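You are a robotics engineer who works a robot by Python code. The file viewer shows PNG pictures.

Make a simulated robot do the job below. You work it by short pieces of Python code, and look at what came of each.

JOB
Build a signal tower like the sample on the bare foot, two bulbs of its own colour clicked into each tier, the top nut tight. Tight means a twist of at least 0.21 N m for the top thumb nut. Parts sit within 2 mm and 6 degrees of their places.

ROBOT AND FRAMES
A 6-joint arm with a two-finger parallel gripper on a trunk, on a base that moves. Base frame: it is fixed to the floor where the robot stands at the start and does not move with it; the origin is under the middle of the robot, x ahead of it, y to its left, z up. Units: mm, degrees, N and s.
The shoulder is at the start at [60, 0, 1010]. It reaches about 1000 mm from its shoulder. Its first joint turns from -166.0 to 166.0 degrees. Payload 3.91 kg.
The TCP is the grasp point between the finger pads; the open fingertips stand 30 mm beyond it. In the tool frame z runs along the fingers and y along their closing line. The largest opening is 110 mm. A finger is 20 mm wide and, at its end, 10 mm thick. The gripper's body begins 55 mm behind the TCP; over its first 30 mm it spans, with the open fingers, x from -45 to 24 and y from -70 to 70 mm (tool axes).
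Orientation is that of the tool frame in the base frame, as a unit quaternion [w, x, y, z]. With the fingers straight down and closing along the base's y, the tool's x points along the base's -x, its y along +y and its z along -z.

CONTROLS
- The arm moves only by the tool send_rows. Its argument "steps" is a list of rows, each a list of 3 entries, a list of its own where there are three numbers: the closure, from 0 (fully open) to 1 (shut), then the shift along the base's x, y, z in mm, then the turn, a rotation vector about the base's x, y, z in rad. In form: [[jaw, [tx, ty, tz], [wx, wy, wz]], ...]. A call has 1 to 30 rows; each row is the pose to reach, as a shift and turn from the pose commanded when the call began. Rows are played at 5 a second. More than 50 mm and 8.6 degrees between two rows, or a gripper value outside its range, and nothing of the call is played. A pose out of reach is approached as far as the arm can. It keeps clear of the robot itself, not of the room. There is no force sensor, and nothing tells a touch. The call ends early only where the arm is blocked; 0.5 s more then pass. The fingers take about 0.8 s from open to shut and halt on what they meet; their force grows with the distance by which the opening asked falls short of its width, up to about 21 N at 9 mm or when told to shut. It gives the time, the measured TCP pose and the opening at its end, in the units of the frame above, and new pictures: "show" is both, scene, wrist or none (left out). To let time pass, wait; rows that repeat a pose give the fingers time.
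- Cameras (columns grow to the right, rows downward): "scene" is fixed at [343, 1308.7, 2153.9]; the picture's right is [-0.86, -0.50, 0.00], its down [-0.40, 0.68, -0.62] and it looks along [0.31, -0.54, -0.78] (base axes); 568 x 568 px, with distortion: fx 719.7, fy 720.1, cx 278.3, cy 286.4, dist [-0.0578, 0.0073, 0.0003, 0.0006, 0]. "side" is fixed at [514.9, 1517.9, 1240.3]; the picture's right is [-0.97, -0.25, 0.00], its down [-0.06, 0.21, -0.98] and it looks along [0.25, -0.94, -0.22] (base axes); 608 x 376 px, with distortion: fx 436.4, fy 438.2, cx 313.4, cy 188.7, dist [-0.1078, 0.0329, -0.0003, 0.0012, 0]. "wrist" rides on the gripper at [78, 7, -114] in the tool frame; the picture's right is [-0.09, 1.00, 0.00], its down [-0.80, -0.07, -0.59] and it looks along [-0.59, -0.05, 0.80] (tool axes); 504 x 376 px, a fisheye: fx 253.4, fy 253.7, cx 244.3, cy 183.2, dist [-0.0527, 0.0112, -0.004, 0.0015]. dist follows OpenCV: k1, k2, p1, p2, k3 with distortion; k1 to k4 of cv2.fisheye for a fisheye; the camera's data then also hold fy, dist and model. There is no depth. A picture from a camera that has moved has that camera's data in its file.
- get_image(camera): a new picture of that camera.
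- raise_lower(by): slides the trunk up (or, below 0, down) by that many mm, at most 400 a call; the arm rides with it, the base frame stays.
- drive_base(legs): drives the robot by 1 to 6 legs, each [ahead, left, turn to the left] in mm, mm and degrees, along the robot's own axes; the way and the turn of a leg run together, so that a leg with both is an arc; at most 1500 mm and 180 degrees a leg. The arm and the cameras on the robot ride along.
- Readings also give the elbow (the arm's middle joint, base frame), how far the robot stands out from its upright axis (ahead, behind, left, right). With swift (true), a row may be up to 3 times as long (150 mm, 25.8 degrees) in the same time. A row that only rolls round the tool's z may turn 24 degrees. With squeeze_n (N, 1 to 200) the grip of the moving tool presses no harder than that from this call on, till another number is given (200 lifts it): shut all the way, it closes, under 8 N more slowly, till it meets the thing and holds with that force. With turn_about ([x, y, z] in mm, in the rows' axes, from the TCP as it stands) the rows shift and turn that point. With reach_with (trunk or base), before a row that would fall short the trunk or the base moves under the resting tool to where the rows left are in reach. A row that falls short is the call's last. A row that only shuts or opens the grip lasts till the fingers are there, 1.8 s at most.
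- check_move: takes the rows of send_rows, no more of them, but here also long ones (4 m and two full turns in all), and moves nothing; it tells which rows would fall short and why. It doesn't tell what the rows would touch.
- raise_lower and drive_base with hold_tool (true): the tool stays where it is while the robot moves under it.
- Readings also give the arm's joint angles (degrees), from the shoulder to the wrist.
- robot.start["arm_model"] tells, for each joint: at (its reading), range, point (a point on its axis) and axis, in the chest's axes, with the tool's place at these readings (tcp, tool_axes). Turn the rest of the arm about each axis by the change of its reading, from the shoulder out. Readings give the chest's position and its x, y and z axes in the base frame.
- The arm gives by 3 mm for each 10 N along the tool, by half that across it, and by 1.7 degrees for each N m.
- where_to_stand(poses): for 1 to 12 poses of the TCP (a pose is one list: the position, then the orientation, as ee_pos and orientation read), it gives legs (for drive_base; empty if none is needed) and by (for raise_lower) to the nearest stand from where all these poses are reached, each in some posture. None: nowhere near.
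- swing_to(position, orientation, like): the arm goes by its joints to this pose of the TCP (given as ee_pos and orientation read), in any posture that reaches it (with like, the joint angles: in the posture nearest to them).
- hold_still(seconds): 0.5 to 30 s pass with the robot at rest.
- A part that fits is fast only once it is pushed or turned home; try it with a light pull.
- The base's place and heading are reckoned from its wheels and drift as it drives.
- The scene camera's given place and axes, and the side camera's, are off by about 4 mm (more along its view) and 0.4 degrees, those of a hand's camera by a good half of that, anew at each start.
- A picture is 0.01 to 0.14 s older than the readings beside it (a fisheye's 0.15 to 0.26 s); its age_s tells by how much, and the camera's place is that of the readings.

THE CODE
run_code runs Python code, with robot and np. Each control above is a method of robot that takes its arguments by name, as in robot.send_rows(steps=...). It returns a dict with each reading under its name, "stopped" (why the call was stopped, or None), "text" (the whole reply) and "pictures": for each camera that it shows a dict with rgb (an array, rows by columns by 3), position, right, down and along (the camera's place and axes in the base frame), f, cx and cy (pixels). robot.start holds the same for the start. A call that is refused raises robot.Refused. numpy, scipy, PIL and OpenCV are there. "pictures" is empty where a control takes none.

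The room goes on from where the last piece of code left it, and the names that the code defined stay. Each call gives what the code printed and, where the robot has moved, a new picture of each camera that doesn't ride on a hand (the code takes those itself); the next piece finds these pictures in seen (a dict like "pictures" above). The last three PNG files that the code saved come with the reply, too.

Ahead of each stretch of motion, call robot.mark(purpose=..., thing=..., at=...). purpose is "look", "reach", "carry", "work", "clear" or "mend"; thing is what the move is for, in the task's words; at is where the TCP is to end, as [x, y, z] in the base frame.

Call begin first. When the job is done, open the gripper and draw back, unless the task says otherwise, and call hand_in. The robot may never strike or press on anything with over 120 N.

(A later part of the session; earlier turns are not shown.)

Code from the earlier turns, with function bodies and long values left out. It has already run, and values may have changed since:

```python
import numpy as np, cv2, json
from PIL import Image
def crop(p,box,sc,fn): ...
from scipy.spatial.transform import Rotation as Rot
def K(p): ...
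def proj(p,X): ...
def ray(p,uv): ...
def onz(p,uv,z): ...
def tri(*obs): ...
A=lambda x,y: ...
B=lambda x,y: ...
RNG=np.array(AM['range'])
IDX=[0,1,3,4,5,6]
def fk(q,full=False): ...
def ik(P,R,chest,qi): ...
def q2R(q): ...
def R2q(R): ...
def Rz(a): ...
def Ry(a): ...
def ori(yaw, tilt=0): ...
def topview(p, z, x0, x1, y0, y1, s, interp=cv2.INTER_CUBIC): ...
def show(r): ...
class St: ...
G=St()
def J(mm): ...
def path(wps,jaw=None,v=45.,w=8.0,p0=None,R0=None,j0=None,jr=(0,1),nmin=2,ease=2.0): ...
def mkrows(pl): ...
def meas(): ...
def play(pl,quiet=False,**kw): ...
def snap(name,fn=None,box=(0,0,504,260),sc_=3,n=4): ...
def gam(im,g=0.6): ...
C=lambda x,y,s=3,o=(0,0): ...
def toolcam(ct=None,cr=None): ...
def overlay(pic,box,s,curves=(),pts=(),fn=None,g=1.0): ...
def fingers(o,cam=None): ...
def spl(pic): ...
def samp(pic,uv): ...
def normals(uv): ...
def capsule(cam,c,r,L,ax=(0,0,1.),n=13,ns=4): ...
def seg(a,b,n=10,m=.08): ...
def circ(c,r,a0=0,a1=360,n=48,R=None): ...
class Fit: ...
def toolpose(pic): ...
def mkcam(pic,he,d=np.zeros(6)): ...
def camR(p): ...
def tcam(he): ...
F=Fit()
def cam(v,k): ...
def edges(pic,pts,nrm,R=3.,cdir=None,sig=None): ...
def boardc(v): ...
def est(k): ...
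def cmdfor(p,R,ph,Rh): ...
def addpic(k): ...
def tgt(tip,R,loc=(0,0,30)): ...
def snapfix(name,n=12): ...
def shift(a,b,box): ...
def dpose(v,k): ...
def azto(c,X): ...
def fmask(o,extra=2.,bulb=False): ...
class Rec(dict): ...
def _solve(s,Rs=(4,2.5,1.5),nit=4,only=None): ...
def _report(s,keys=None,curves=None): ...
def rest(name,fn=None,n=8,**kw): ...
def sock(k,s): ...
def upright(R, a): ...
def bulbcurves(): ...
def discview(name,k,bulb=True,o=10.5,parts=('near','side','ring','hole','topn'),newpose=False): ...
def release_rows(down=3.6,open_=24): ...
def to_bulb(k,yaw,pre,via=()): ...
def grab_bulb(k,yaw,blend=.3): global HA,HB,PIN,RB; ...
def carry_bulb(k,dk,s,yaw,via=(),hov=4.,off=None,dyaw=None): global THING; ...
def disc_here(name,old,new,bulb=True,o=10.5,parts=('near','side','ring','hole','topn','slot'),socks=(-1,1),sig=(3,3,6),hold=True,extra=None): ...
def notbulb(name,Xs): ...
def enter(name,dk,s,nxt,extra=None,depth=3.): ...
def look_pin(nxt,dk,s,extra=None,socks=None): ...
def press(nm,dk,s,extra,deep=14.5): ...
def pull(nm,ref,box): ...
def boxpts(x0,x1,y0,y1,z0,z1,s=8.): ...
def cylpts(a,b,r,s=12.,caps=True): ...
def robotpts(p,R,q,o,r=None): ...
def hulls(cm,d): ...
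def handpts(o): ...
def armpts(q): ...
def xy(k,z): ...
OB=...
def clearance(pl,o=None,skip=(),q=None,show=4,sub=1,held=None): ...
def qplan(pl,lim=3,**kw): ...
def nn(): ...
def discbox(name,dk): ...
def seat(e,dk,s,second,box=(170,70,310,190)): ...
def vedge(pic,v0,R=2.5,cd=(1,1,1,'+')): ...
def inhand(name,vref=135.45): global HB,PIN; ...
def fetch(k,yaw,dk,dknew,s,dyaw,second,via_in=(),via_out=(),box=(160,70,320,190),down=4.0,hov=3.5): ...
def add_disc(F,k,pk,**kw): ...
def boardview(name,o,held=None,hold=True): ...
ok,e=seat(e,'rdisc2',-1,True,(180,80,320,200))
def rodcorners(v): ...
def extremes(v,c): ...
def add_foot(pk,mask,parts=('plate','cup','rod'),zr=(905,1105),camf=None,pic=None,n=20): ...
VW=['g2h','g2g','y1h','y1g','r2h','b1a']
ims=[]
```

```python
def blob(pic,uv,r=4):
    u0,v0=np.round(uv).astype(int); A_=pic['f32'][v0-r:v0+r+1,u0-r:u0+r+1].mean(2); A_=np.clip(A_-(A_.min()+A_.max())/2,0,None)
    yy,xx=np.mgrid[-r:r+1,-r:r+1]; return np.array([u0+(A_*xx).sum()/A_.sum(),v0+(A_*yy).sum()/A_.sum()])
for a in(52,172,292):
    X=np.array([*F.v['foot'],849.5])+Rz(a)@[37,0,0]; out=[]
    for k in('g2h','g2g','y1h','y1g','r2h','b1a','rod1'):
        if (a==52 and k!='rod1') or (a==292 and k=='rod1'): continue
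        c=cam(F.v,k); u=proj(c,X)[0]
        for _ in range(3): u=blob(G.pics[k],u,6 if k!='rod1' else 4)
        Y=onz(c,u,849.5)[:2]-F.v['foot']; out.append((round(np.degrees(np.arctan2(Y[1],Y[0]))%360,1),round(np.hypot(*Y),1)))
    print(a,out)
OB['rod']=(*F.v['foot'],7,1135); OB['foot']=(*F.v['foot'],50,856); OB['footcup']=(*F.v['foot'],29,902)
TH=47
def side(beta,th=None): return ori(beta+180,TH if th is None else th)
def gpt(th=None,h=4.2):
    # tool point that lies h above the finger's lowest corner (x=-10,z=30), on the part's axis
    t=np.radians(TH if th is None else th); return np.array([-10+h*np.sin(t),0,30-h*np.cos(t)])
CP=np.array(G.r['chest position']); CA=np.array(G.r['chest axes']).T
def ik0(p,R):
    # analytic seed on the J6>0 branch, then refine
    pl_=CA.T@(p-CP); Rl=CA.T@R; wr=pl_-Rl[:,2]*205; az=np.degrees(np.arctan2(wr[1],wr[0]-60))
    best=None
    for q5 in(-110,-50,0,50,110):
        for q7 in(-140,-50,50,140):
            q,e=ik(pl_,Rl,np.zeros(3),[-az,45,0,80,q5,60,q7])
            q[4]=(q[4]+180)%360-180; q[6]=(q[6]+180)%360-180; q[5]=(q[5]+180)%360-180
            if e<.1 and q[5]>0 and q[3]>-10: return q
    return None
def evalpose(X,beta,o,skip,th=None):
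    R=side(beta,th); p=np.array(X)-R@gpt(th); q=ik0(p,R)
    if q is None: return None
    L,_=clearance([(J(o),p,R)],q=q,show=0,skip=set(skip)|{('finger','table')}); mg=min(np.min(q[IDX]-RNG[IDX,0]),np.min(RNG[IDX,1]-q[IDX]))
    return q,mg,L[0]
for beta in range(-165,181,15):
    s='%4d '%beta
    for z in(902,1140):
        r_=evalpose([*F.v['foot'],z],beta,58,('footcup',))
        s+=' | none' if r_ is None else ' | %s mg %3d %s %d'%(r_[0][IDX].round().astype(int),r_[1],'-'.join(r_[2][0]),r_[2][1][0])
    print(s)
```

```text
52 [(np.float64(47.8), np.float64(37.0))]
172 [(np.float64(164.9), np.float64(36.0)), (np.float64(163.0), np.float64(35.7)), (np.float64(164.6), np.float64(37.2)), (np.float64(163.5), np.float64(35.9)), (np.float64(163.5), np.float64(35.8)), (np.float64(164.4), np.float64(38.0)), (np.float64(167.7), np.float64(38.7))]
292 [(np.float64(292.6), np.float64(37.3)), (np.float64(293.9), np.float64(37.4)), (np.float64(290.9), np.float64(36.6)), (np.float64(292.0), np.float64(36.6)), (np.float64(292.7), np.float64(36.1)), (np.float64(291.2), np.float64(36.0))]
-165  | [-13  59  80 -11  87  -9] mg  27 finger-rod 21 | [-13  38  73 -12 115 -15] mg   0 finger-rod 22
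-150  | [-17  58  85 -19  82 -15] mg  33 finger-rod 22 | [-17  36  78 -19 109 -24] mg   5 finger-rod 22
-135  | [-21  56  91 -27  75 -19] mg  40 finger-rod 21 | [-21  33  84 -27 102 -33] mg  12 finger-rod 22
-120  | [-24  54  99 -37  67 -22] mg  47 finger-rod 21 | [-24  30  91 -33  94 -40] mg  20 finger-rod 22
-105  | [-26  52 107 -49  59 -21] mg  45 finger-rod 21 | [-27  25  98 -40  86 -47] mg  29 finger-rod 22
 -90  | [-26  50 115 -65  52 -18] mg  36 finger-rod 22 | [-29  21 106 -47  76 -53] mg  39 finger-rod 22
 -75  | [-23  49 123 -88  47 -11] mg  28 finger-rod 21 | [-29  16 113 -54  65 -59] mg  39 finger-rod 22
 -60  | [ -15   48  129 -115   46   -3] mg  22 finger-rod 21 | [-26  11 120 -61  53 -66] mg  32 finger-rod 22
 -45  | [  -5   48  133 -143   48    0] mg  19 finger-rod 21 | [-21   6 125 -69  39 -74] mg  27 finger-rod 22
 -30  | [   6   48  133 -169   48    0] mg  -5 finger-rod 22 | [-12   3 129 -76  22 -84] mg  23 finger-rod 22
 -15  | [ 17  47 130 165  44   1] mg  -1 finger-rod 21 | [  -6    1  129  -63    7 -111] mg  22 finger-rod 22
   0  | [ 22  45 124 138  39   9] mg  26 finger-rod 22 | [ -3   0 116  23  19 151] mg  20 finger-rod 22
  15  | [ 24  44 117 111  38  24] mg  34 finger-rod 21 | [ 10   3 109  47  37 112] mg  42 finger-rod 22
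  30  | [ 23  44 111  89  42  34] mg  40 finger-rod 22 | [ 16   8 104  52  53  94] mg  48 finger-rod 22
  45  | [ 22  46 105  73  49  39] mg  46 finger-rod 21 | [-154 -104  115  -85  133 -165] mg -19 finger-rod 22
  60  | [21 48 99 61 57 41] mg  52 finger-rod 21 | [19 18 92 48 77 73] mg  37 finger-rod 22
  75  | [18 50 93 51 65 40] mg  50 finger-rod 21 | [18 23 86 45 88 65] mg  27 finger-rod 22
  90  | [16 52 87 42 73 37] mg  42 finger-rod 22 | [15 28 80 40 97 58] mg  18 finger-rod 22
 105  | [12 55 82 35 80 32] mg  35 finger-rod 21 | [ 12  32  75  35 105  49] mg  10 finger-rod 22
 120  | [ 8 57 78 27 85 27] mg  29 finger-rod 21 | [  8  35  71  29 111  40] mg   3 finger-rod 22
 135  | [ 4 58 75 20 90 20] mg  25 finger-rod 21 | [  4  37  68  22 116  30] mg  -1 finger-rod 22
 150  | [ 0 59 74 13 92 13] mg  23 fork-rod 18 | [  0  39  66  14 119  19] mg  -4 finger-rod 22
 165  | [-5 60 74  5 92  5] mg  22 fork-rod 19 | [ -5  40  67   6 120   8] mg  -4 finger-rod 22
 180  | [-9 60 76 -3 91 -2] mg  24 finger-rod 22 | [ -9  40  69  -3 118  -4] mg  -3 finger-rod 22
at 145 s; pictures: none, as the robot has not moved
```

```python
RODAZ=77.5
DK={'b':'bdisc2','g':'gdisc2','y':'ydisc2','r':'rdisc2'}
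for c_ in 'bgyr':
    d=F.v[DK[c_]]; print(c_,d.round(1))
    gone={'b':[],'g':['bdisc','blens'],'y':['bdisc','blens','gdisc','glens'],'r':['bdisc','blens','gdisc','glens','ydisc','ylens']}[c_]
    for br in(-135,-120,-102.5,-85,-70,30,45,60,77.5,95):
        s='  rod %6.1f '%br
        for add in(0,180):
            bp=(br+d[2]-(RODAZ-90)+add+180)%360-180
            r_=evalpose([d[0],d[1],847.4],bp,76,gone+[c_+'disc'])
            s+=' | %5.0f none'%bp if r_ is None else ' | %5.0f %s mg %3d %s %d'%(bp,r_[0][IDX].round().astype(int),r_[1],'-'.join(r_[2][0]),r_[2][1][0])
        print(s)
```

```text
b [984.6 135.4 -67.3]
  rod -135.0  |   170 none |   -10 [31 67 60 66 27 92] mg  51 body-gdisc -1
  rod -120.0  |  -175 none |     5 [34 70 53 60 42 86] mg  48 body-gdisc -1
  rod -102.5  |  -157 none |    23 [35 74 42 54 59 81] mg  40 body-gdisc -1
  rod  -85.0  |  -140 [ 11  98   2 -42 101 -64] mg   0 wrist-wall -77 |    40 [36 80 28 49 77 77] mg  26 body-gdisc 7
  rod  -70.0  |  -125 [ 10  86  32 -47  80 -62] mg  29 wrist-wall -46 |    55 [35 88 11 45 93 74] mg   9 body-gdisc 14
  rod   30.0  |   -25 [ 28  65  64  67  13 103] mg  52 body-gdisc -1 |   155 none
  rod   45.0  |   -10 [31 67 60 66 27 92] mg  51 body-gdisc -1 |   170 none
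  rod   60.0  |     5 [34 70 53 60 42 86] mg  48 body-gdisc -1 |  -175 none
  rod   77.5  |    23 [35 74 42 54 59 81] mg  40 body-gdisc -1 |  -157 none
  rod   95.0  |    40 [36 80 28 49 77 77] mg  26 body-gdisc 7 |  -140 [ 11  98   2 -42 101 -64] mg   0 wrist-wall -77
g [873.1 150.9  23.1]
  rod -135.0  |   -99 [ 17  67  83 -80  44 -42] mg  51 body-table 36 |    81 [ 38  85  20  35 107  50] mg   7 body-ylens 26
  rod -120.0  |   -84 [  22   64   91 -104   35  -34] mg  53 body-table 36 |    96 [ 35  91   6  30 120  43] mg  -4 body-table 36
  rod -102.5  |   -67 [  30   62   94 -138   27  -21] mg  25 body-table 36 |   113 none
  rod  -85.0  |   -49 [ 38  61  91 178  19   1] mg -13 body-table 36 |   131 none
  rod  -70.0  |   -34 [ 39  59  83 122  15  45] mg  42 body-ylens 24 |   146 none
  rod   30.0  |    66 [40 79 31 40 95 55] mg  20 body-ylens 18 |  -114 [ 14  70  73 -62  56 -46] mg  48 body-table 36
  rod   45.0  |    81 [ 38  85  20  35 107  50] mg   7 body-ylens 26 |   -99 [ 17  67  83 -80  44 -42] mg  51 body-table 36
  rod   60.0  |    96 [ 35  91   6  30 120  43] mg  -4 body-table 36 |   -84 [  22   64   91 -104   35  -34] mg  53 body-table 36
  rod   77.5  |   113 none |   -67 [  30   62   94 -138   27  -21] mg  25 body-table 36
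  rod   95.0  |   131 none |   -49 [ 38  61  91 178  19   1] mg -13 body-table 36
y [979.7 785.4 -72.8]
  rod -135.0  |   165 [-28  83  25  24 112  32] mg   2 body-sign7 -6 |   -15 [ -37   61  101 -125   35  -21] mg  39 finger-cap 22
  rod -120.0  |   180 [-32  86  20  16 118  21] mg  -3 wrist-wall -5 |    -0 [ -30   60  102 -154   30  -11] mg  10 finger-cap 28
  rod -102.5  |  -163 [-35  88  18   5 121   6] mg  -5 wrist-wall 10 |    17 [-23  59  97 166  23   7] mg  -2 finger-cap 28
  rod  -85.0  |  -145 [-39  88  21  -7 118  -9] mg  -2 body-nut 22 |    35 [-21  58  90 118  22  40] mg  45 finger-sign7 34
  rod  -70.0  |  -130 [-42  85  29 -16 111 -20] mg   4 body-cap 24 |    50 [-20  58  85  92  30  56] mg  59 finger-sign7 30
  rod   30.0  |   -30 [-44  63  96 -97  40 -29] mg  55 finger-cap 20 |   150 [-25  80  33  31 104  40] mg  11 wrist-sample -14
  rod   45.0  |   -15 [ -37   61  101 -125   35  -21] mg  39 finger-cap 22 |   165 [-28  83  25  24 112  32] mg   2 body-sign7 -6
  rod   60.0  |    -0 [ -30   60  102 -154   30  -11] mg  10 finger-cap 28 |   180 [-32  86  20  16 118  21] mg  -3 wrist-wall -5
  rod   77.5  |    17 [-23  59  97 166  23   7] mg  -2 finger-cap 28 |  -163 [-35  88  18   5 121   6] mg  -5 wrist-wall 10
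  rod   95.0  |    35 [-21  58  90 118  22  40] mg  45 finger-sign7 34 |  -145 [-39  88  21  -7 118  -9] mg  -2 body-nut 22
r [987.6 487.3  44.5]
  rod -135.0  |   -78 [-20  65  88 -71  51 -36] mg  52 body-sign1 -10 |   102 [ 7 74 46 38 90 48] mg  24 fork-wall -1
  rod -120.0  |   -63 [-16  63  96 -92  42 -29] mg  55 body-sign0 -2 |   117 [  5  78  37  32 100  41] mg  15 fork-wall -28
  rod -102.5  |   -46 [  -9   61  102 -124   36  -20] mg  40 finger-sign0 9 |   134 [  1  82  29  24 110  31] mg   5 fork-wall -51
  rod  -85.0  |   -28 [   0   59  103 -158   30   -9] mg   6 fork-rod -5 |   152 [ -3  85  24  14 116  19] mg  -1 wrist-wall -63
  rod  -70.0  |   -13 [  6  58 100 169  25   5] mg  -5 wrist-rod -5 |   167 [ -6  86  22   5 118   7] mg  -3 wrist-wall -71
  rod   30.0  |    87 [ 9 70 54 45 79 53] mg  35 body-rlens 18 |   -93 [-21  68  78 -55  61 -39] mg  49 body-sign0 -10
  rod   45.0  |   102 [ 7 74 46 38 90 48] mg  24 fork-wall -1 |   -78 [-20  65  88 -71  51 -36] mg  52 body-sign1 -10
  rod   60.0  |   117 [  5  78  37  32 100  41] mg  15 fork-wall -28 |   -63 [-16  63  96 -92  42 -29] mg  55 body-sign0 -2
  rod   77.5  |   134 [  1  82  29  24 110  31] mg   5 fork-wall -51 |   -46 [  -9   61  102 -124   36  -20] mg  40 finger-sign0 9
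  rod   95.0  |   152 [ -3  85  24  14 116  19] mg  -1 wrist-wall -63 |   -28 [   0   59  103 -158   30   -9] mg   6 fork-rod -5
at 145 s; pictures: none, as the robot has not moved
```

```python
TH=44
for c_ in 'bgyr':
    d=F.v[DK[c_]]; OB[c_+'disc']=(d[0],d[1],29,854)
    for s in(-1,1): OB[c_+'bulb%d'%s]=(*sock(DK[c_],s)[:2],5.5,878.5)
for i,(x,y) in enumerate([(700,-70),(640,-55),(690,-130),(620,-120)]): OB['rack%d'%i]=(x,y,45,905)
OB['board']=(680,263,50,854)
def gone(*names):
    for n in names:
        for k in list(OB):
            if k==n or (n.endswith('disc') and k.startswith(n[0]+'bulb')): OB.pop(k)
OFF0=np.array([-.4,-.8,.4])
ZC=843.0
def gpose(xy,beta,zc,th=None):
    R=side(beta,th); return np.array([xy[0],xy[1],zc+4.2])-R@gpt(th),R
BP=22.7; pg,Rg=gpose(F.v['bdisc2'],BP,ZC)
p=G.p-[0,0,5.2]
pre=[(1.,G.p-[0,0,3],G.R),(1.,p,G.R),(J(19),p,G.R)]
pl=path([(p+[0,0,24],None),(p+[-12,-40,65],ori(12,-8)),((905,330,1000),ori(-35,0)),((890,215,1000),ori(-95,18)),(pg-OFF0+[-25,0,70],ori(BP-180+10,40)),(pg-OFF0+[0,0,22],Rg)],p0=p,j0=J(19),jaw=J(76),jr=(.25,.8))
L,qs=clearance(pl,show=10); print(qs[::3].round())
L,_=clearance([(J(76),pg,Rg)],q=qs[-1,:7],show=8)
```

```text
n 26 q [ -5.  45.  41.  -0.  37. -28.] [35. 72. 80. 50. 81. 86.] ikerr 0.0 dq [3. 3. 3. 5. 6. 7.]
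  clear [('finger-rbulb-1', 2, 0), ('finger-rbulb1', 11, 0), ('finger-bbulb1', 13, 24), ('finger-bdisc', 14, 25), ('finger-bbulb-1', 17, 25), ('finger-rdisc', 17, 0), ('finger-table', 24, 25), ('body-gbulb1', 25, 25), ('finger-wall', 28, 25), ('fork-rod', 32, 0)]
[[ -5.  54.   0.  80.   6.  37. -28.   0.]
 [  2.  47.   0.  78.   3.  50. -19.   0.]
 [  7.  45.   0.  77.   0.  55.   1.   0.]
 [ 12.  48.   0.  71.   0.  63.  20.   0.]
 [ 18.  52.   0.  62.   5.  73.  35.   0.]
 [ 24.  56.   0.  54.  13.  81.  50.   0.]
 [ 30.  60.   0.  47.  23.  81.  64.   0.]
 [ 34.  65.   0.  41.  35.  76.  78.   0.]
 [ 35.  71.   0.  43.  48.  61.  85.   0.]]
n 1 q [34. 74. 42. 50. 58. 84.] [34. 74. 42. 50. 58. 84.] ikerr 0.0 dq 
  clear [('finger-table', 2, 0), ('body-gbulb1', 5, 0), ('finger-bdisc', 9, 0), ('finger-bbulb-1', 16, 0), ('finger-bbulb1', 16, 0), ('body-gbulb-1', 19, 0), ('finger-wall', 28, 0), ('body-gdisc', 28, 0)]
at 145 s; pictures: none, as the robot has not moved
```

```python
robot.mark(purpose='clear',thing='red bulb',at=list(p+[0,0,30])); play(pre,quiet=True)
robot.mark(purpose='reach',thing='blue tier disc',at=list(pg))
print(robot.check_move(steps=mkrows(pl))['text']); play(pl)
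pic=rest('B1','a.png')
def add_bulbs(k,pk,camf=None,pose=None,mask=None,sig=.5):
    camf=camf or (lambda v:cam(v,pk)); pose=pose or (lambda v:dpose(v,k))
    for s in(-1,1):
        def f(v,s=s):
            X,R=pose(v); c=camf(v); return proj(c,capsule(c,X+R@[s*v['dg'][5],0,v['bh'][0]],v['bulb'][1],0,R[:,2],n=13,ns=0))
        F.curve(G.pics[pk],f,sig=sig,mask=mask,name=k+' '+pk+' dome',minst=4,R=2)
F.var('bh',[19.1],[.3])
F.var('bdisc3',F.v['bdisc2'],[3,3,6])
add_disc(F,'bdisc3','B1',mask=fmask(76),parts=('near','side','top','slot'))
F.solve(Rs=(5,4,3,2,1.5),only=['d_B1','bdisc3']); F.report(['d_B1','bdisc3'],curves='B1')
c=cam(F.v,'B1'); X,R=dpose(F.v,'bdisc3')
Image.fromarray(np.hstack([overlay(pic,(180,80,300,200),6,[proj(c,capsule(c,X+R@[s*16.34,0,19.1],5.39,0,n=13,ns=0)) for s in(-1,1)],g=.7),F.draw(pic,(180,80,300,200),6)])).save('b.png')
```

```text
every row is in reach
t 151.8 stop None pos [972.2 129.4 894.2] err [-0.2 -1.5  1.1] rot [0.   0.03 0.07] open 76.3 q [34.5, 71.6, 0.0, 42.9, 49.5, 58.9, 85.7] chest [354.3, 613.9, 1099.6]
d_B1 [ 0.   -0.04  0.78  0.01  0.03 -0.  ] +- [0.49 0.49 0.23 0.1  0.1  0.1 ]
bdisc3 [984.55 136.66 -67.64] +- [0.5 0.5 1.4]
   bdisc3 B1 near 25 mean -0.29 rms 0.73
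   bdisc3 B1 side 6 mean -0.09 rms 0.28
   bdisc3 B1 side 6 mean -0.07 rms 0.31
   bdisc3 B1 top 38 mean 0.02 rms 0.54
   bdisc3 B1 slotL 4 mean -0.98 rms 1.01
   bdisc3 B1 slotS 3 mean 0.02 rms 0.03
   bdisc3 B1 slotL 6 mean 0.05 rms 0.13
   bdisc3 B1 slotS 3 mean -0.21 rms 0.23
at 152 s; pictures: scene, side, a.png, b.png
```

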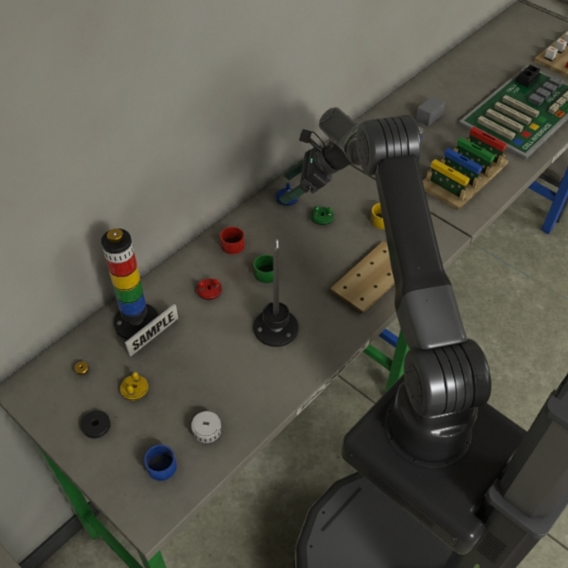

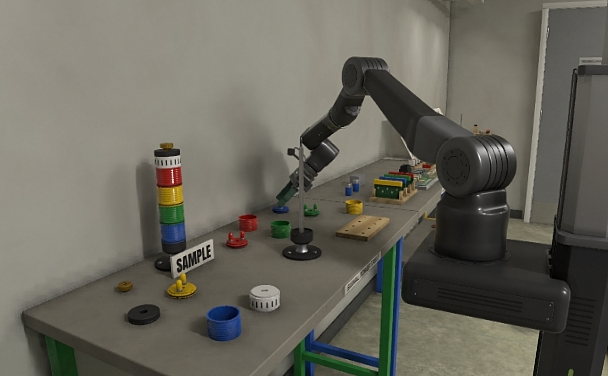

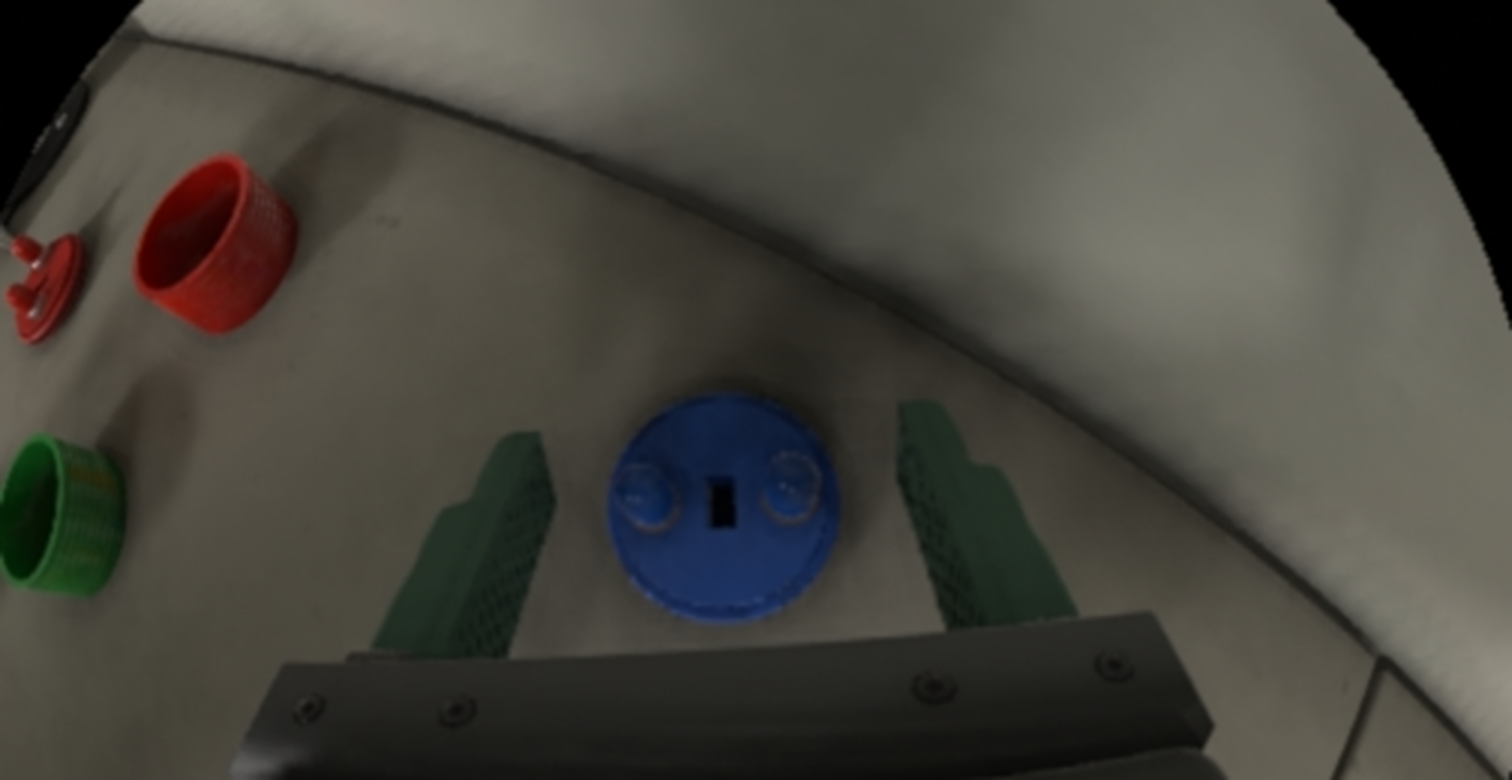

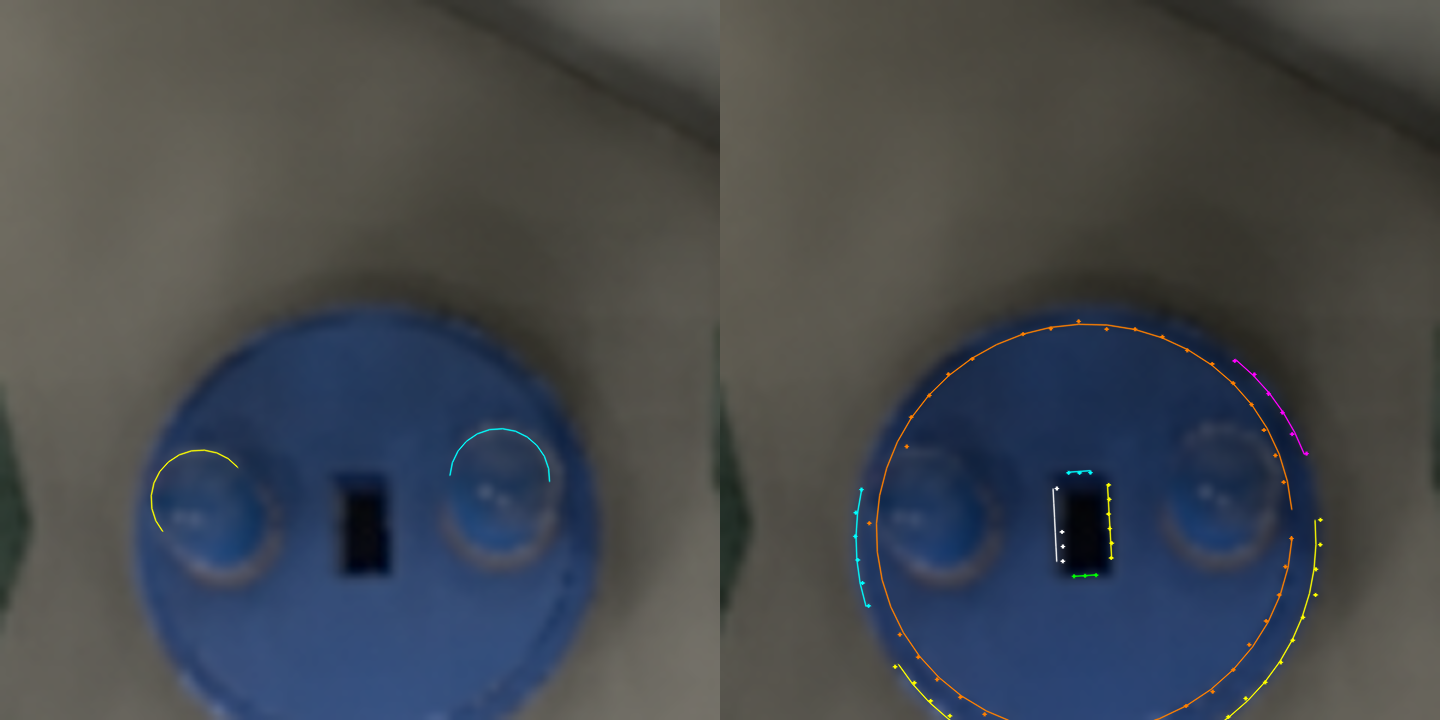

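```python
RIM={'b':(-1,-.5,1.2,'+'),'g':(-1,.8,-.5,'+'),'r':(1,-1,-.6,'+'),'y':(.6,.4,-1,'+')}
def add_top(k,pk,camf=None,pose=None,mask=None,slot=True,sig=.35):
    camf=camf or (lambda v:cam(v,pk)); pose=pose or (lambda v:dpose(v,k)); pic=G.pics[pk]
    c=camf(F.v); X,R=pose(F.v)
    def mk(f):
        def g(v):
            X,R=pose(v); return proj(camf(v),X+f(v['dg'])@R.T)
        return g
    nm=k+' '+pk+' '
    F.curve(pic,mk(lambda g:circ([0,0,-g[3]-.7],g[2],0,354,60)),sig=sig*1.3,mask=mask,name=nm+'rim',cdir=RIM[k[0]])
    for s in(-1,1):
        cl=R.T@(c['position']-X)-[s*16.3,0,0]; az=np.degrees(np.arctan2(cl[1],cl[0]))
        F.curve(pic,mk(lambda g,s=s,az=az:circ([s*g[5],0,0],g[7],az-70,az+70,10)),sig=sig*1.3,mask=mask,name=nm+'ring',cdir={'b':(1,.5,-.6,'+'),'g':(1,-.1,0,'+'),'r':(0,1,.3,'+'),'y':(-1,-1,0,'+')}[k[0]],R=1.5,minst=3)
        if slot:
            cl=R.T@(c['position']-X)
            F.curve(pic,mk(lambda g,s=s:seg([s*g[9],-s*g[8],0],[s*g[9],s*g[8],0],6,.15)),sig=sig*(.7 if cl[0]*s>0 else 2),mask=mask,name=nm+'slotL',cdir=(-1,-1,-1,'+'),R=1.3)
            F.curve(pic,mk(lambda g,s=s:seg([s*g[9],s*g[8],0],[-s*g[9],s*g[8],0],3,.3)),sig=sig*(.7 if cl[1]*s>0 else 1.5),mask=mask,name=nm+'slotS',cdir=(-1,-1,-1,'+'),R=1.3)
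F.cur=[c for c in F.cur if not c['name'].startswith('bdisc3')]
add_top('bdisc3','B1',mask=fmask(76)); F.solve(Rs=(2,1.5,1.5),only=['d_B1','bdisc3']); F.report(['d_B1','bdisc3'],curves='B1')
a=F.draw(pic,(180,105,300,225),6,g=.6)
ph,Rh=est('B1'); print(ph-G.p,Rot.from_matrix(Rh@G.R.T).as_rotvec(degrees=True))
def grab_disc(name,dk,beta,blend=.6,zc=None):
    ph,Rh=est(name); pg,Rg=gpose(F.v[dk],beta,ZC if zc is None else zc); off=OFF0+blend*(ph-G.p-OFF0); off[2]=(ph-G.p)[2]
    pc=pg-off; Rc=Rg@Rh.T@G.R
    pl=path([(pc+[0,0,9],Rc),(pc,Rc)],jaw=J(68),v=10); pl+=[(J(50),pc,Rc),(1.,pc,Rc)]
    play(pl)
grab_disc('B1','bdisc3',BP)
pic=snap('B2',n=12); addpic('B2')
Image.fromarray(np.hstack([a,overlay(pic,(180,105,300,225),6,g=.6)])).save('a.png')
```

```text
d_B1 [ 0.01 -0.03 -0.85 -0.05  0.05  0.  ] +- [0.49 0.49 0.26 0.1  0.1  0.1 ]
bdisc3 [984.3  136.43 -68.43] +- [0.5  0.5  0.39]
   bdisc3 B1 rim 60 mean 0.10 rms 0.26
   bdisc3 B1 ring 10 mean 0.51 rms 0.54
   bdisc3 B1 slotL 2 mean -0.90 rms 0.96
   bdisc3 B1 slotS 3 mean -0.02 rms 0.03
   bdisc3 B1 ring 10 mean 0.35 rms 0.40
   bdisc3 B1 slotL 6 mean 0.04 rms 0.11
   bdisc3 B1 slotS 3 mean -0.35 rms 0.36
[ 0.27446188 -1.13003299 -0.25903375] [-0.10252109  0.0361275   0.00996307]
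t 154.4 stop None pos [971.3 129.8 873.9] err [-0.4 -2.4  2.1] rot [-0.1   0.06  0.08] open 57.3 q [34.5, 73.4, 0.0, 42.5, 50.1, 58.1, 84.3] chest [354.2, 613.9, 1099.6]
at 154 s; pictures: scene, side, a.png
```

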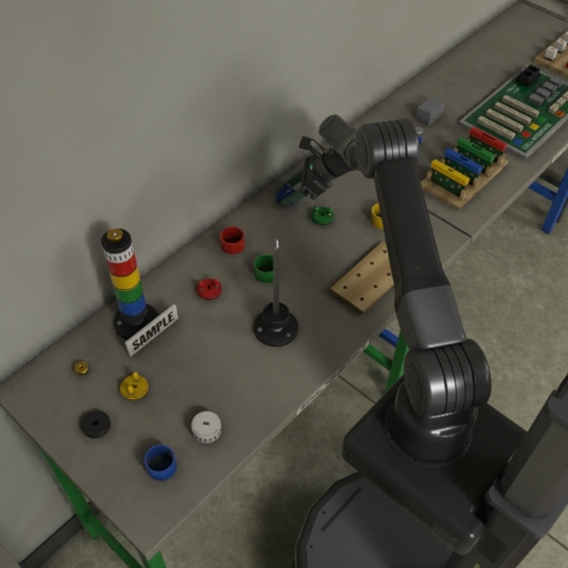

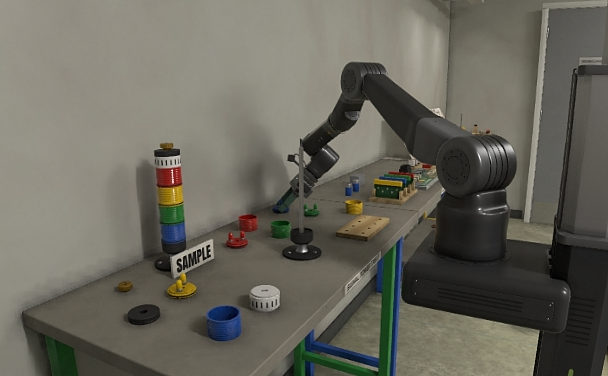

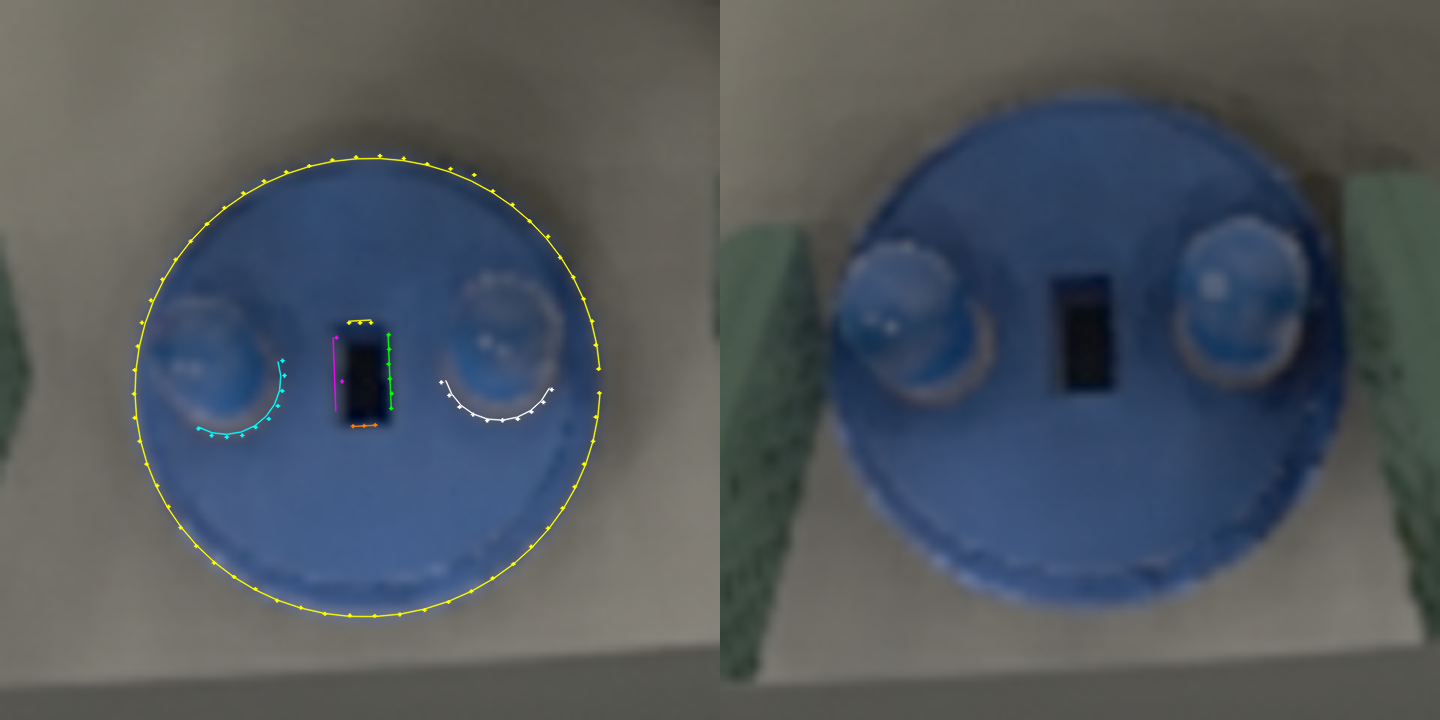

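```python
def fit_inhand(name,dk_old,dk_new,o=57.5):
    F.var(dk_new,F.v[dk_old],[3,3,6]); add_top(dk_new,name,mask=fmask(o,extra=1))
    F.solve(Rs=(4,3,2,1.5),only=['d_'+name,dk_new]); F.report(['d_'+name,dk_new])
    c=cam(F.v,name); X,R=dpose(F.v,dk_new); G.Xh=(X-c['tp'])@c['tR']; G.Rh=c['tR'].T@R
    low=(c['tp']+c['tR']@[-10,0,30]); print('in hand',G.Xh.round(2),'corner z',low[2].round(2),'corner off axis',(low-X)[:2].round(2))
fit_inhand('B2','bdisc3','bdisc4'); F.draw(G.pics['B2'],(180,105,300,225),6,'b.png',g=.6)
def held_pose(X,R): 
    Rt=R@G.Rh.T; return np.array(X,float)-Rt@G.Xh,Rt
def beta_of(R): z=R[:,2]; return np.degrees(np.arctan2(z[1],z[0]))
def disc_R(beta):
    c=[Rz(RODAZ-90+a) for a in(0,180)]; return min(c,key=lambda R:abs((beta_of(R@G.Rh.T)-beta+180)%360-180))
def helddisc(): return G.Xh+np.vstack([cylpts([0,0,-12.5],[0,0,-4],29,8),cylpts([16,0,0],[16,0,25],6,6),cylpts([-16,0,0],[-16,0,25],6,6)])@G.Rh.T
Rd=disc_R(77); pr,Rr=held_pose([*F.v['foot'],1134+12.5+9],Rd); br=beta_of(Rr); fw=Rz(br)[:,0]; print(br)
gone('bdisc'); p=G.p.copy(); pA=pr-fw*46-OFF0
pl=[(1.,p+[0,0,4],G.R)]+path([(p+[0,0,35],None),(p+[-35,25,130],side(28)),((835,340,1150),side(60)),(pA,Rr)],p0=p+[0,0,4],ease=1.5)
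qplan(pl,o=57,held=helddisc(),show=6,skip={('held','table'),('finger','table')})
robot.mark(purpose='carry',thing='blue tier disc',at=list(held_pose([*F.v['foot'],909.3],Rd)[0]))
play(pl); pic=rest('B3','a.png',n=16); Image.fromarray(overlay(pic,(180,40,300,215),7,g=.6)).save('c.png')
```

```text
d_B2 [ 0.02  0.02 -1.21 -0.02  0.08  0.  ] +- [0.49 0.49 0.24 0.1  0.1  0.1 ]
bdisc4 [983.54 135.61 -68.38] +- [0.5  0.5  0.34]
in hand [-3.04 -0.04 22.13] corner z 843.39 corner off axis [0.41 0.13]
78.65635082910278
n 14 q [21. 25. 44. 40. 58. 63.] [35. 73. 81. 50. 93. 87.] ikerr 0.0 dq [4. 5. 4. 1. 4. 3.]
  clear [('body-gbulb1', 8, 0), ('held-rod', 12, 13), ('body-gbulb-1', 22, 0), ('body-gdisc', 32, 0), ('finger-gbulb1', 33, 0), ('finger-wall', 34, 0)]
t 158.3 stop None pos [ 790.2  441.8 1175.1] err [-1.6 -1.4  1.9] rot [-0.14 -0.   -0.37] open 57.3 q [21.5, 25.2, 0.0, 80.7, 39.7, 93.3, 62.7] chest [352.2, 616.8, 1099.8]
at 159 s; pictures: scene, side, b.png, a.png, c.png
```

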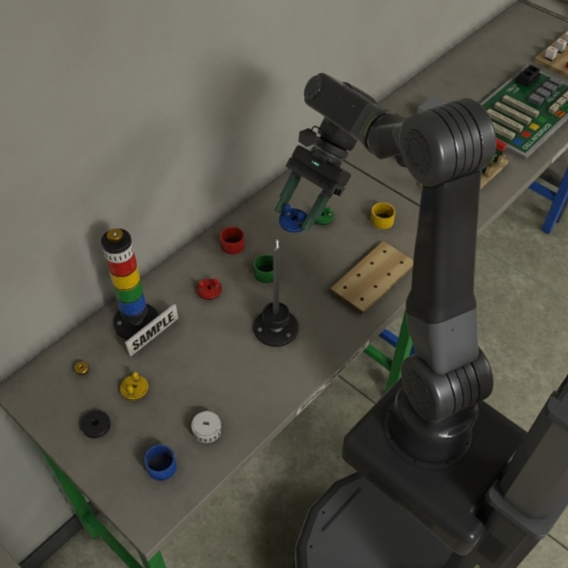

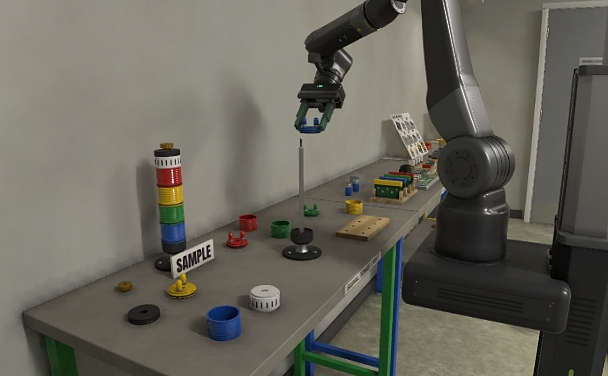

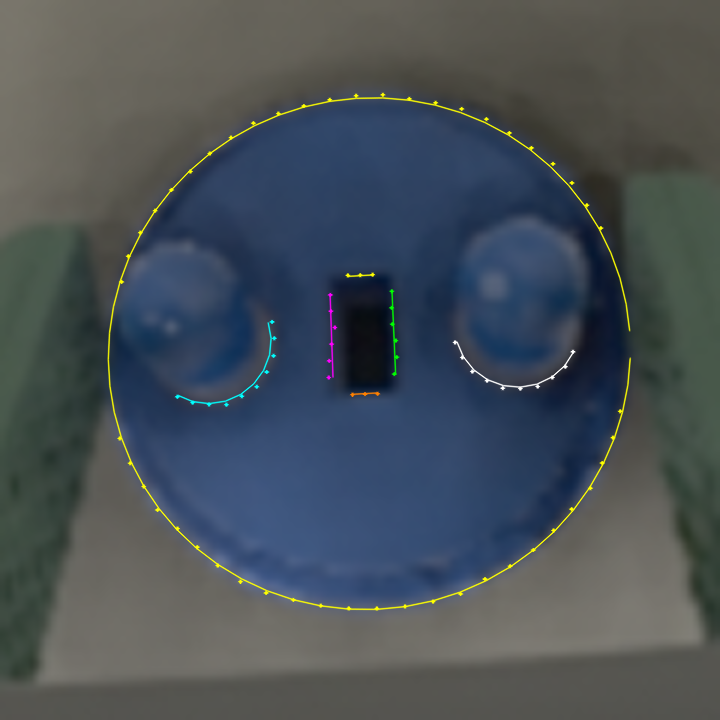

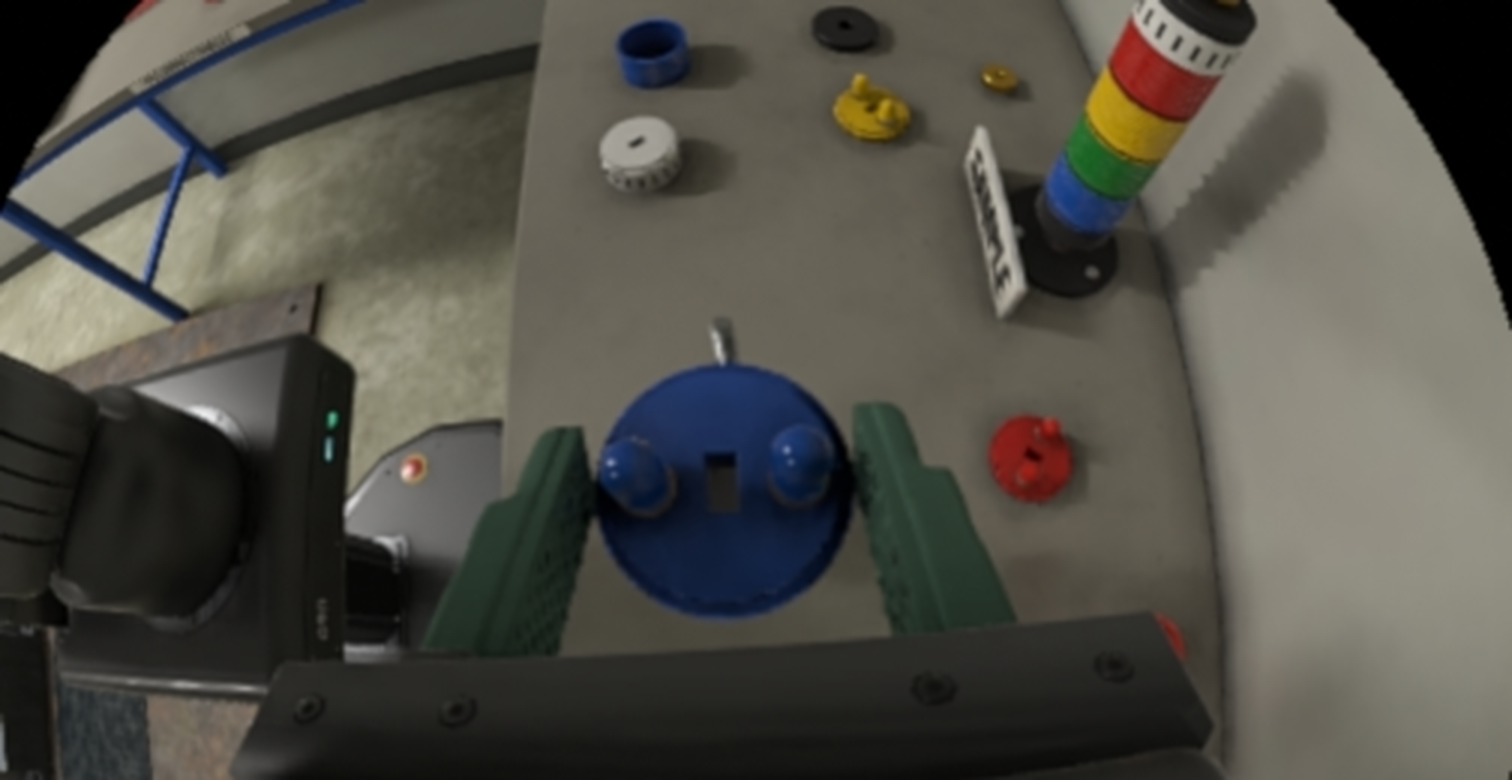

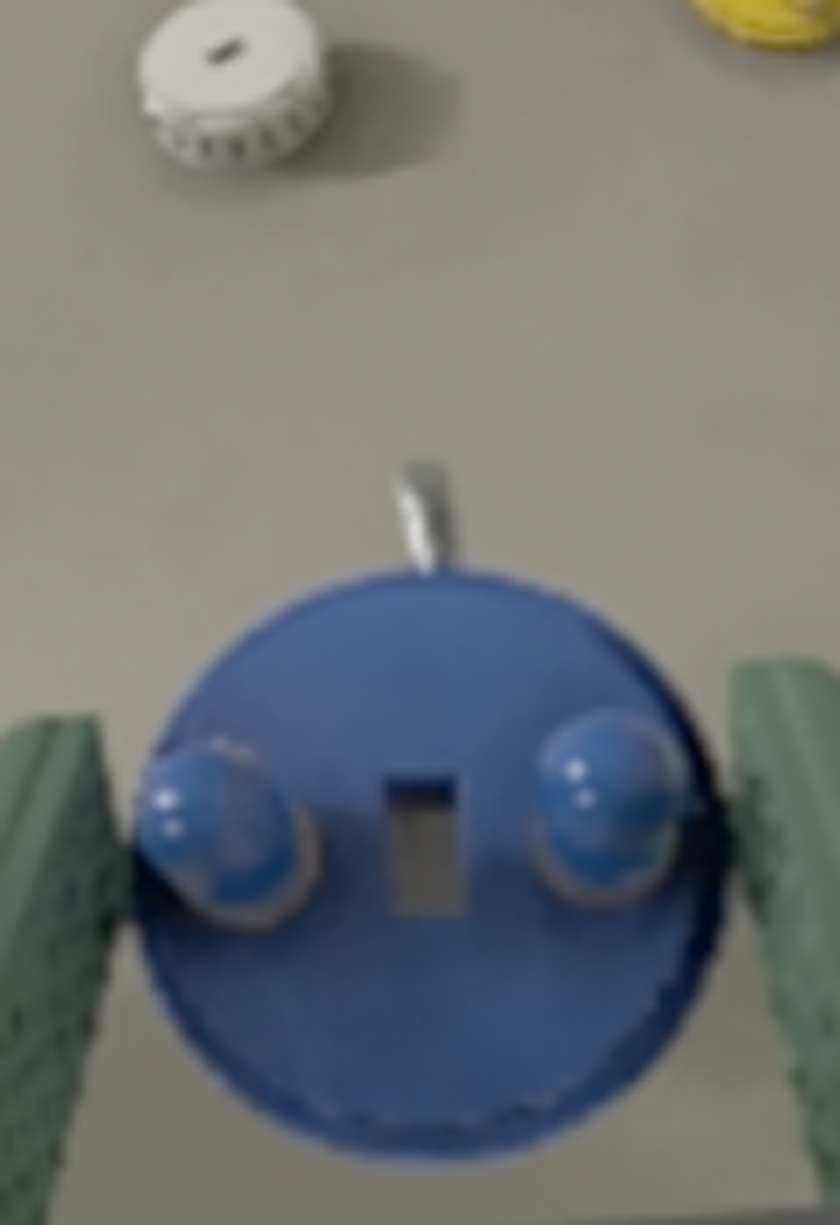

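```python
print('disc shift in hand',shift(G.pics['B2'],pic,(228,145,254,175)))
c=cam(F.v,'B3'); c0=cam(F.v,'rod1')
u3=C(421,483,7,(180,40)); u0=C(281,1078,9,(170,50))
X,e_=tri((c,u3),(c0,u0)); print('tip tri',X,e_, onz(c,u3,1133),onz(c0,u0,1133))
def rodcurves(c,v=None):
    v=v or F.v; r=v['rod']; Cn=rodcorners(v)
    return [proj(c,circ([*v['foot'],r[4]],r[5])),proj(c,circ([*v['foot'],r[3]],r[5])),proj(c,np.vstack([Cn,Cn[:1]])+[0,0,r[3]])]
tc=tcam(F.v['he'])
def heldcurves():
    g=F.v['dg']; sl=np.array([[g[9],g[8],0],[-g[9],g[8],0],[-g[9],-g[8],0],[g[9],-g[8],0],[g[9],g[8],0]])
    return [proj(tc,G.Xh+P@G.Rh.T) for P in(circ([0,0,-4.9],g[2]),sl,sl-[0,0,12.3])]+[proj(tc,capsule(tc,G.Xh+G.Rh@[s*g[5],0,19.1],5.39,0,G.Rh[:,2],ns=0)) for s in(-1,1)]
Image.fromarray(np.hstack([overlay(pic,(195,100,290,210),8,rodcurves(c)+heldcurves(),g=.6),overlay(G.pics['rod1'],(185,140,225,184),20,rodcurves(c0),g=.8)])).save('a.png')
s2=snapfix('side'); s1=snapfix('scene')
Image.fromarray(np.hstack([overlay(s2,(280,100,340,170),12,g=.7),overlay(s1,(255,200,315,270),12,g=.7)])).save('b.png')
```

```text
disc shift in hand [-0.76 -0.35]
tip tri [ 802.72916614  500.49188278 1132.13956077] [0.699143918631558, 0.6709329205690409] [ 803.14948286  500.44264325 1133.        ] [ 801.71202666  500.60520898 1133.        ]
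at 159 s; pictures: a.png, b.png
```

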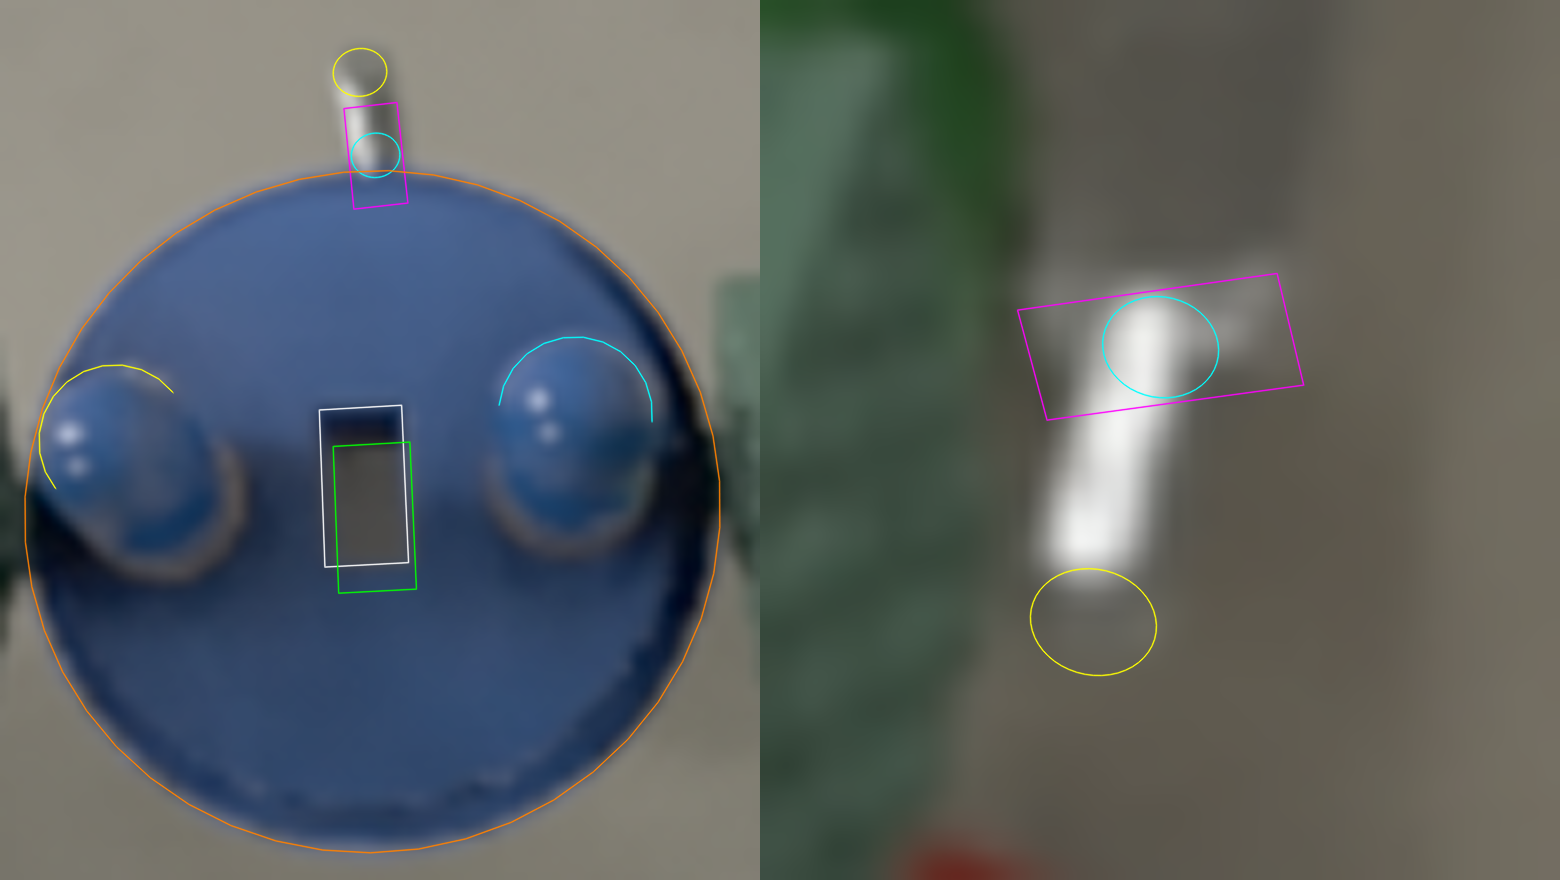

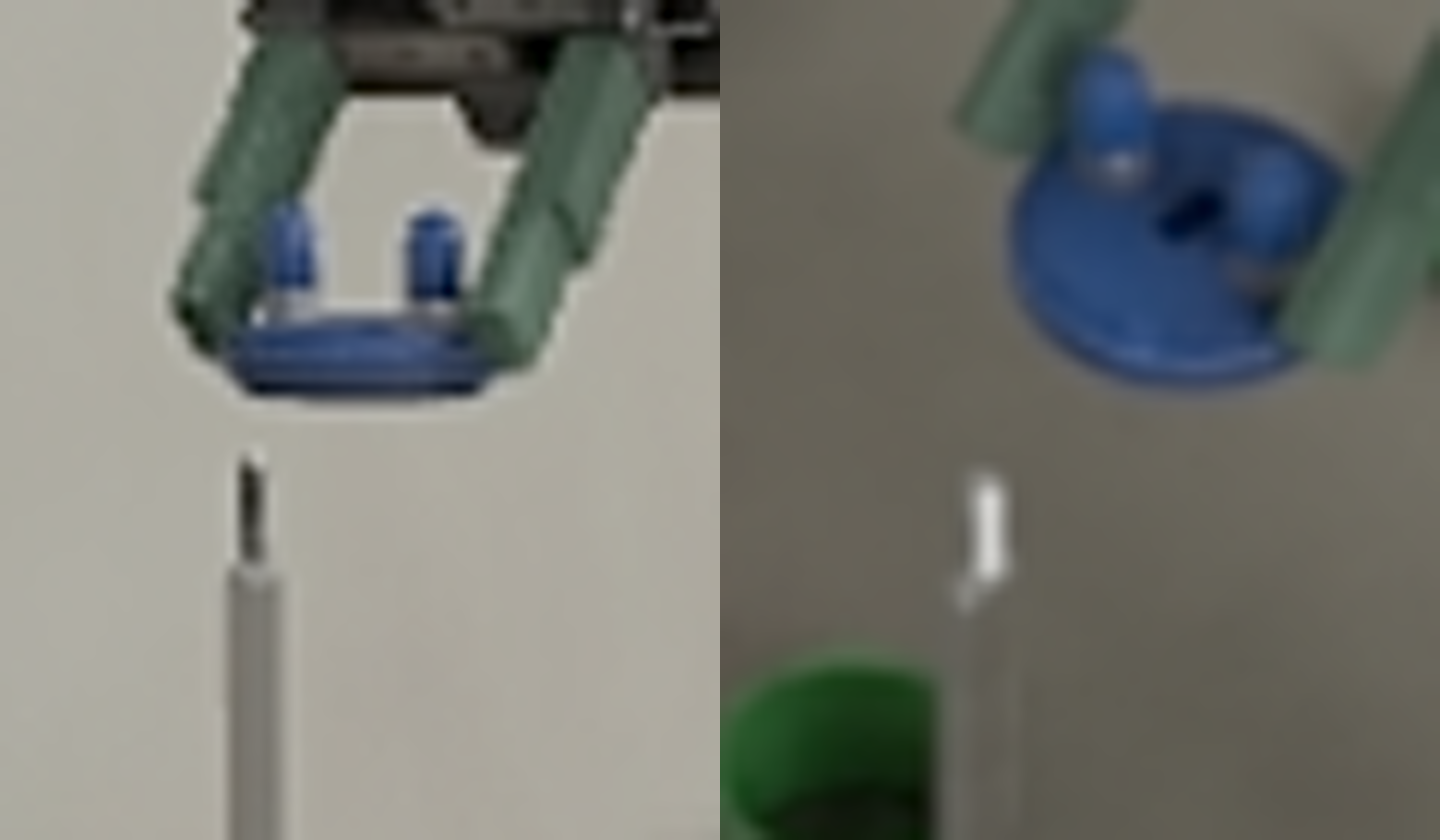

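```python
F.v['rod'][0]=RODAZ; F.v['rod'][4]=1132.6
ph,Rh=est('B3'); pt,Rt=held_pose([*F.v['foot'],1132.6+12.3+3],Rd); pc,Rc=cmdfor(pt,Rt,ph,Rh); print(ph-G.p)
play(path([(pc-fw*8+[0,0,4],Rc),(pc,Rc)],v=20)); pic=rest('B4','b.png',n=16); c=cam(F.v,'B4')
ph,Rh=est('B4'); print('slot - rod',(ph+Rh@G.Xh-[*F.v['foot'],1132.6+12.3]).round(2))
Image.fromarray(np.hstack([overlay(pic,(220,140,262,182),18,g=.6),overlay(pic,(220,140,262,182),18,rodcurves(c)+heldcurves(),g=.6)])).save('a.png')
```

```text
[-1.42055337 -1.07029208  1.24482246]
t 159.9 stop None pos [ 801.9  487.  1165.6] err [-0.  -1.6  0.9] rot [-0.16  0.09 -0.1 ] open 57.3 q [15.9, 23.7, 0.0, 84.2, 41.2, 88.7, 65.1] chest [352.2, 617.0, 1099.8]
slot - rod [ 1.24 -0.1   3.06]
at 160 s; pictures: scene, side, b.png, a.png
```

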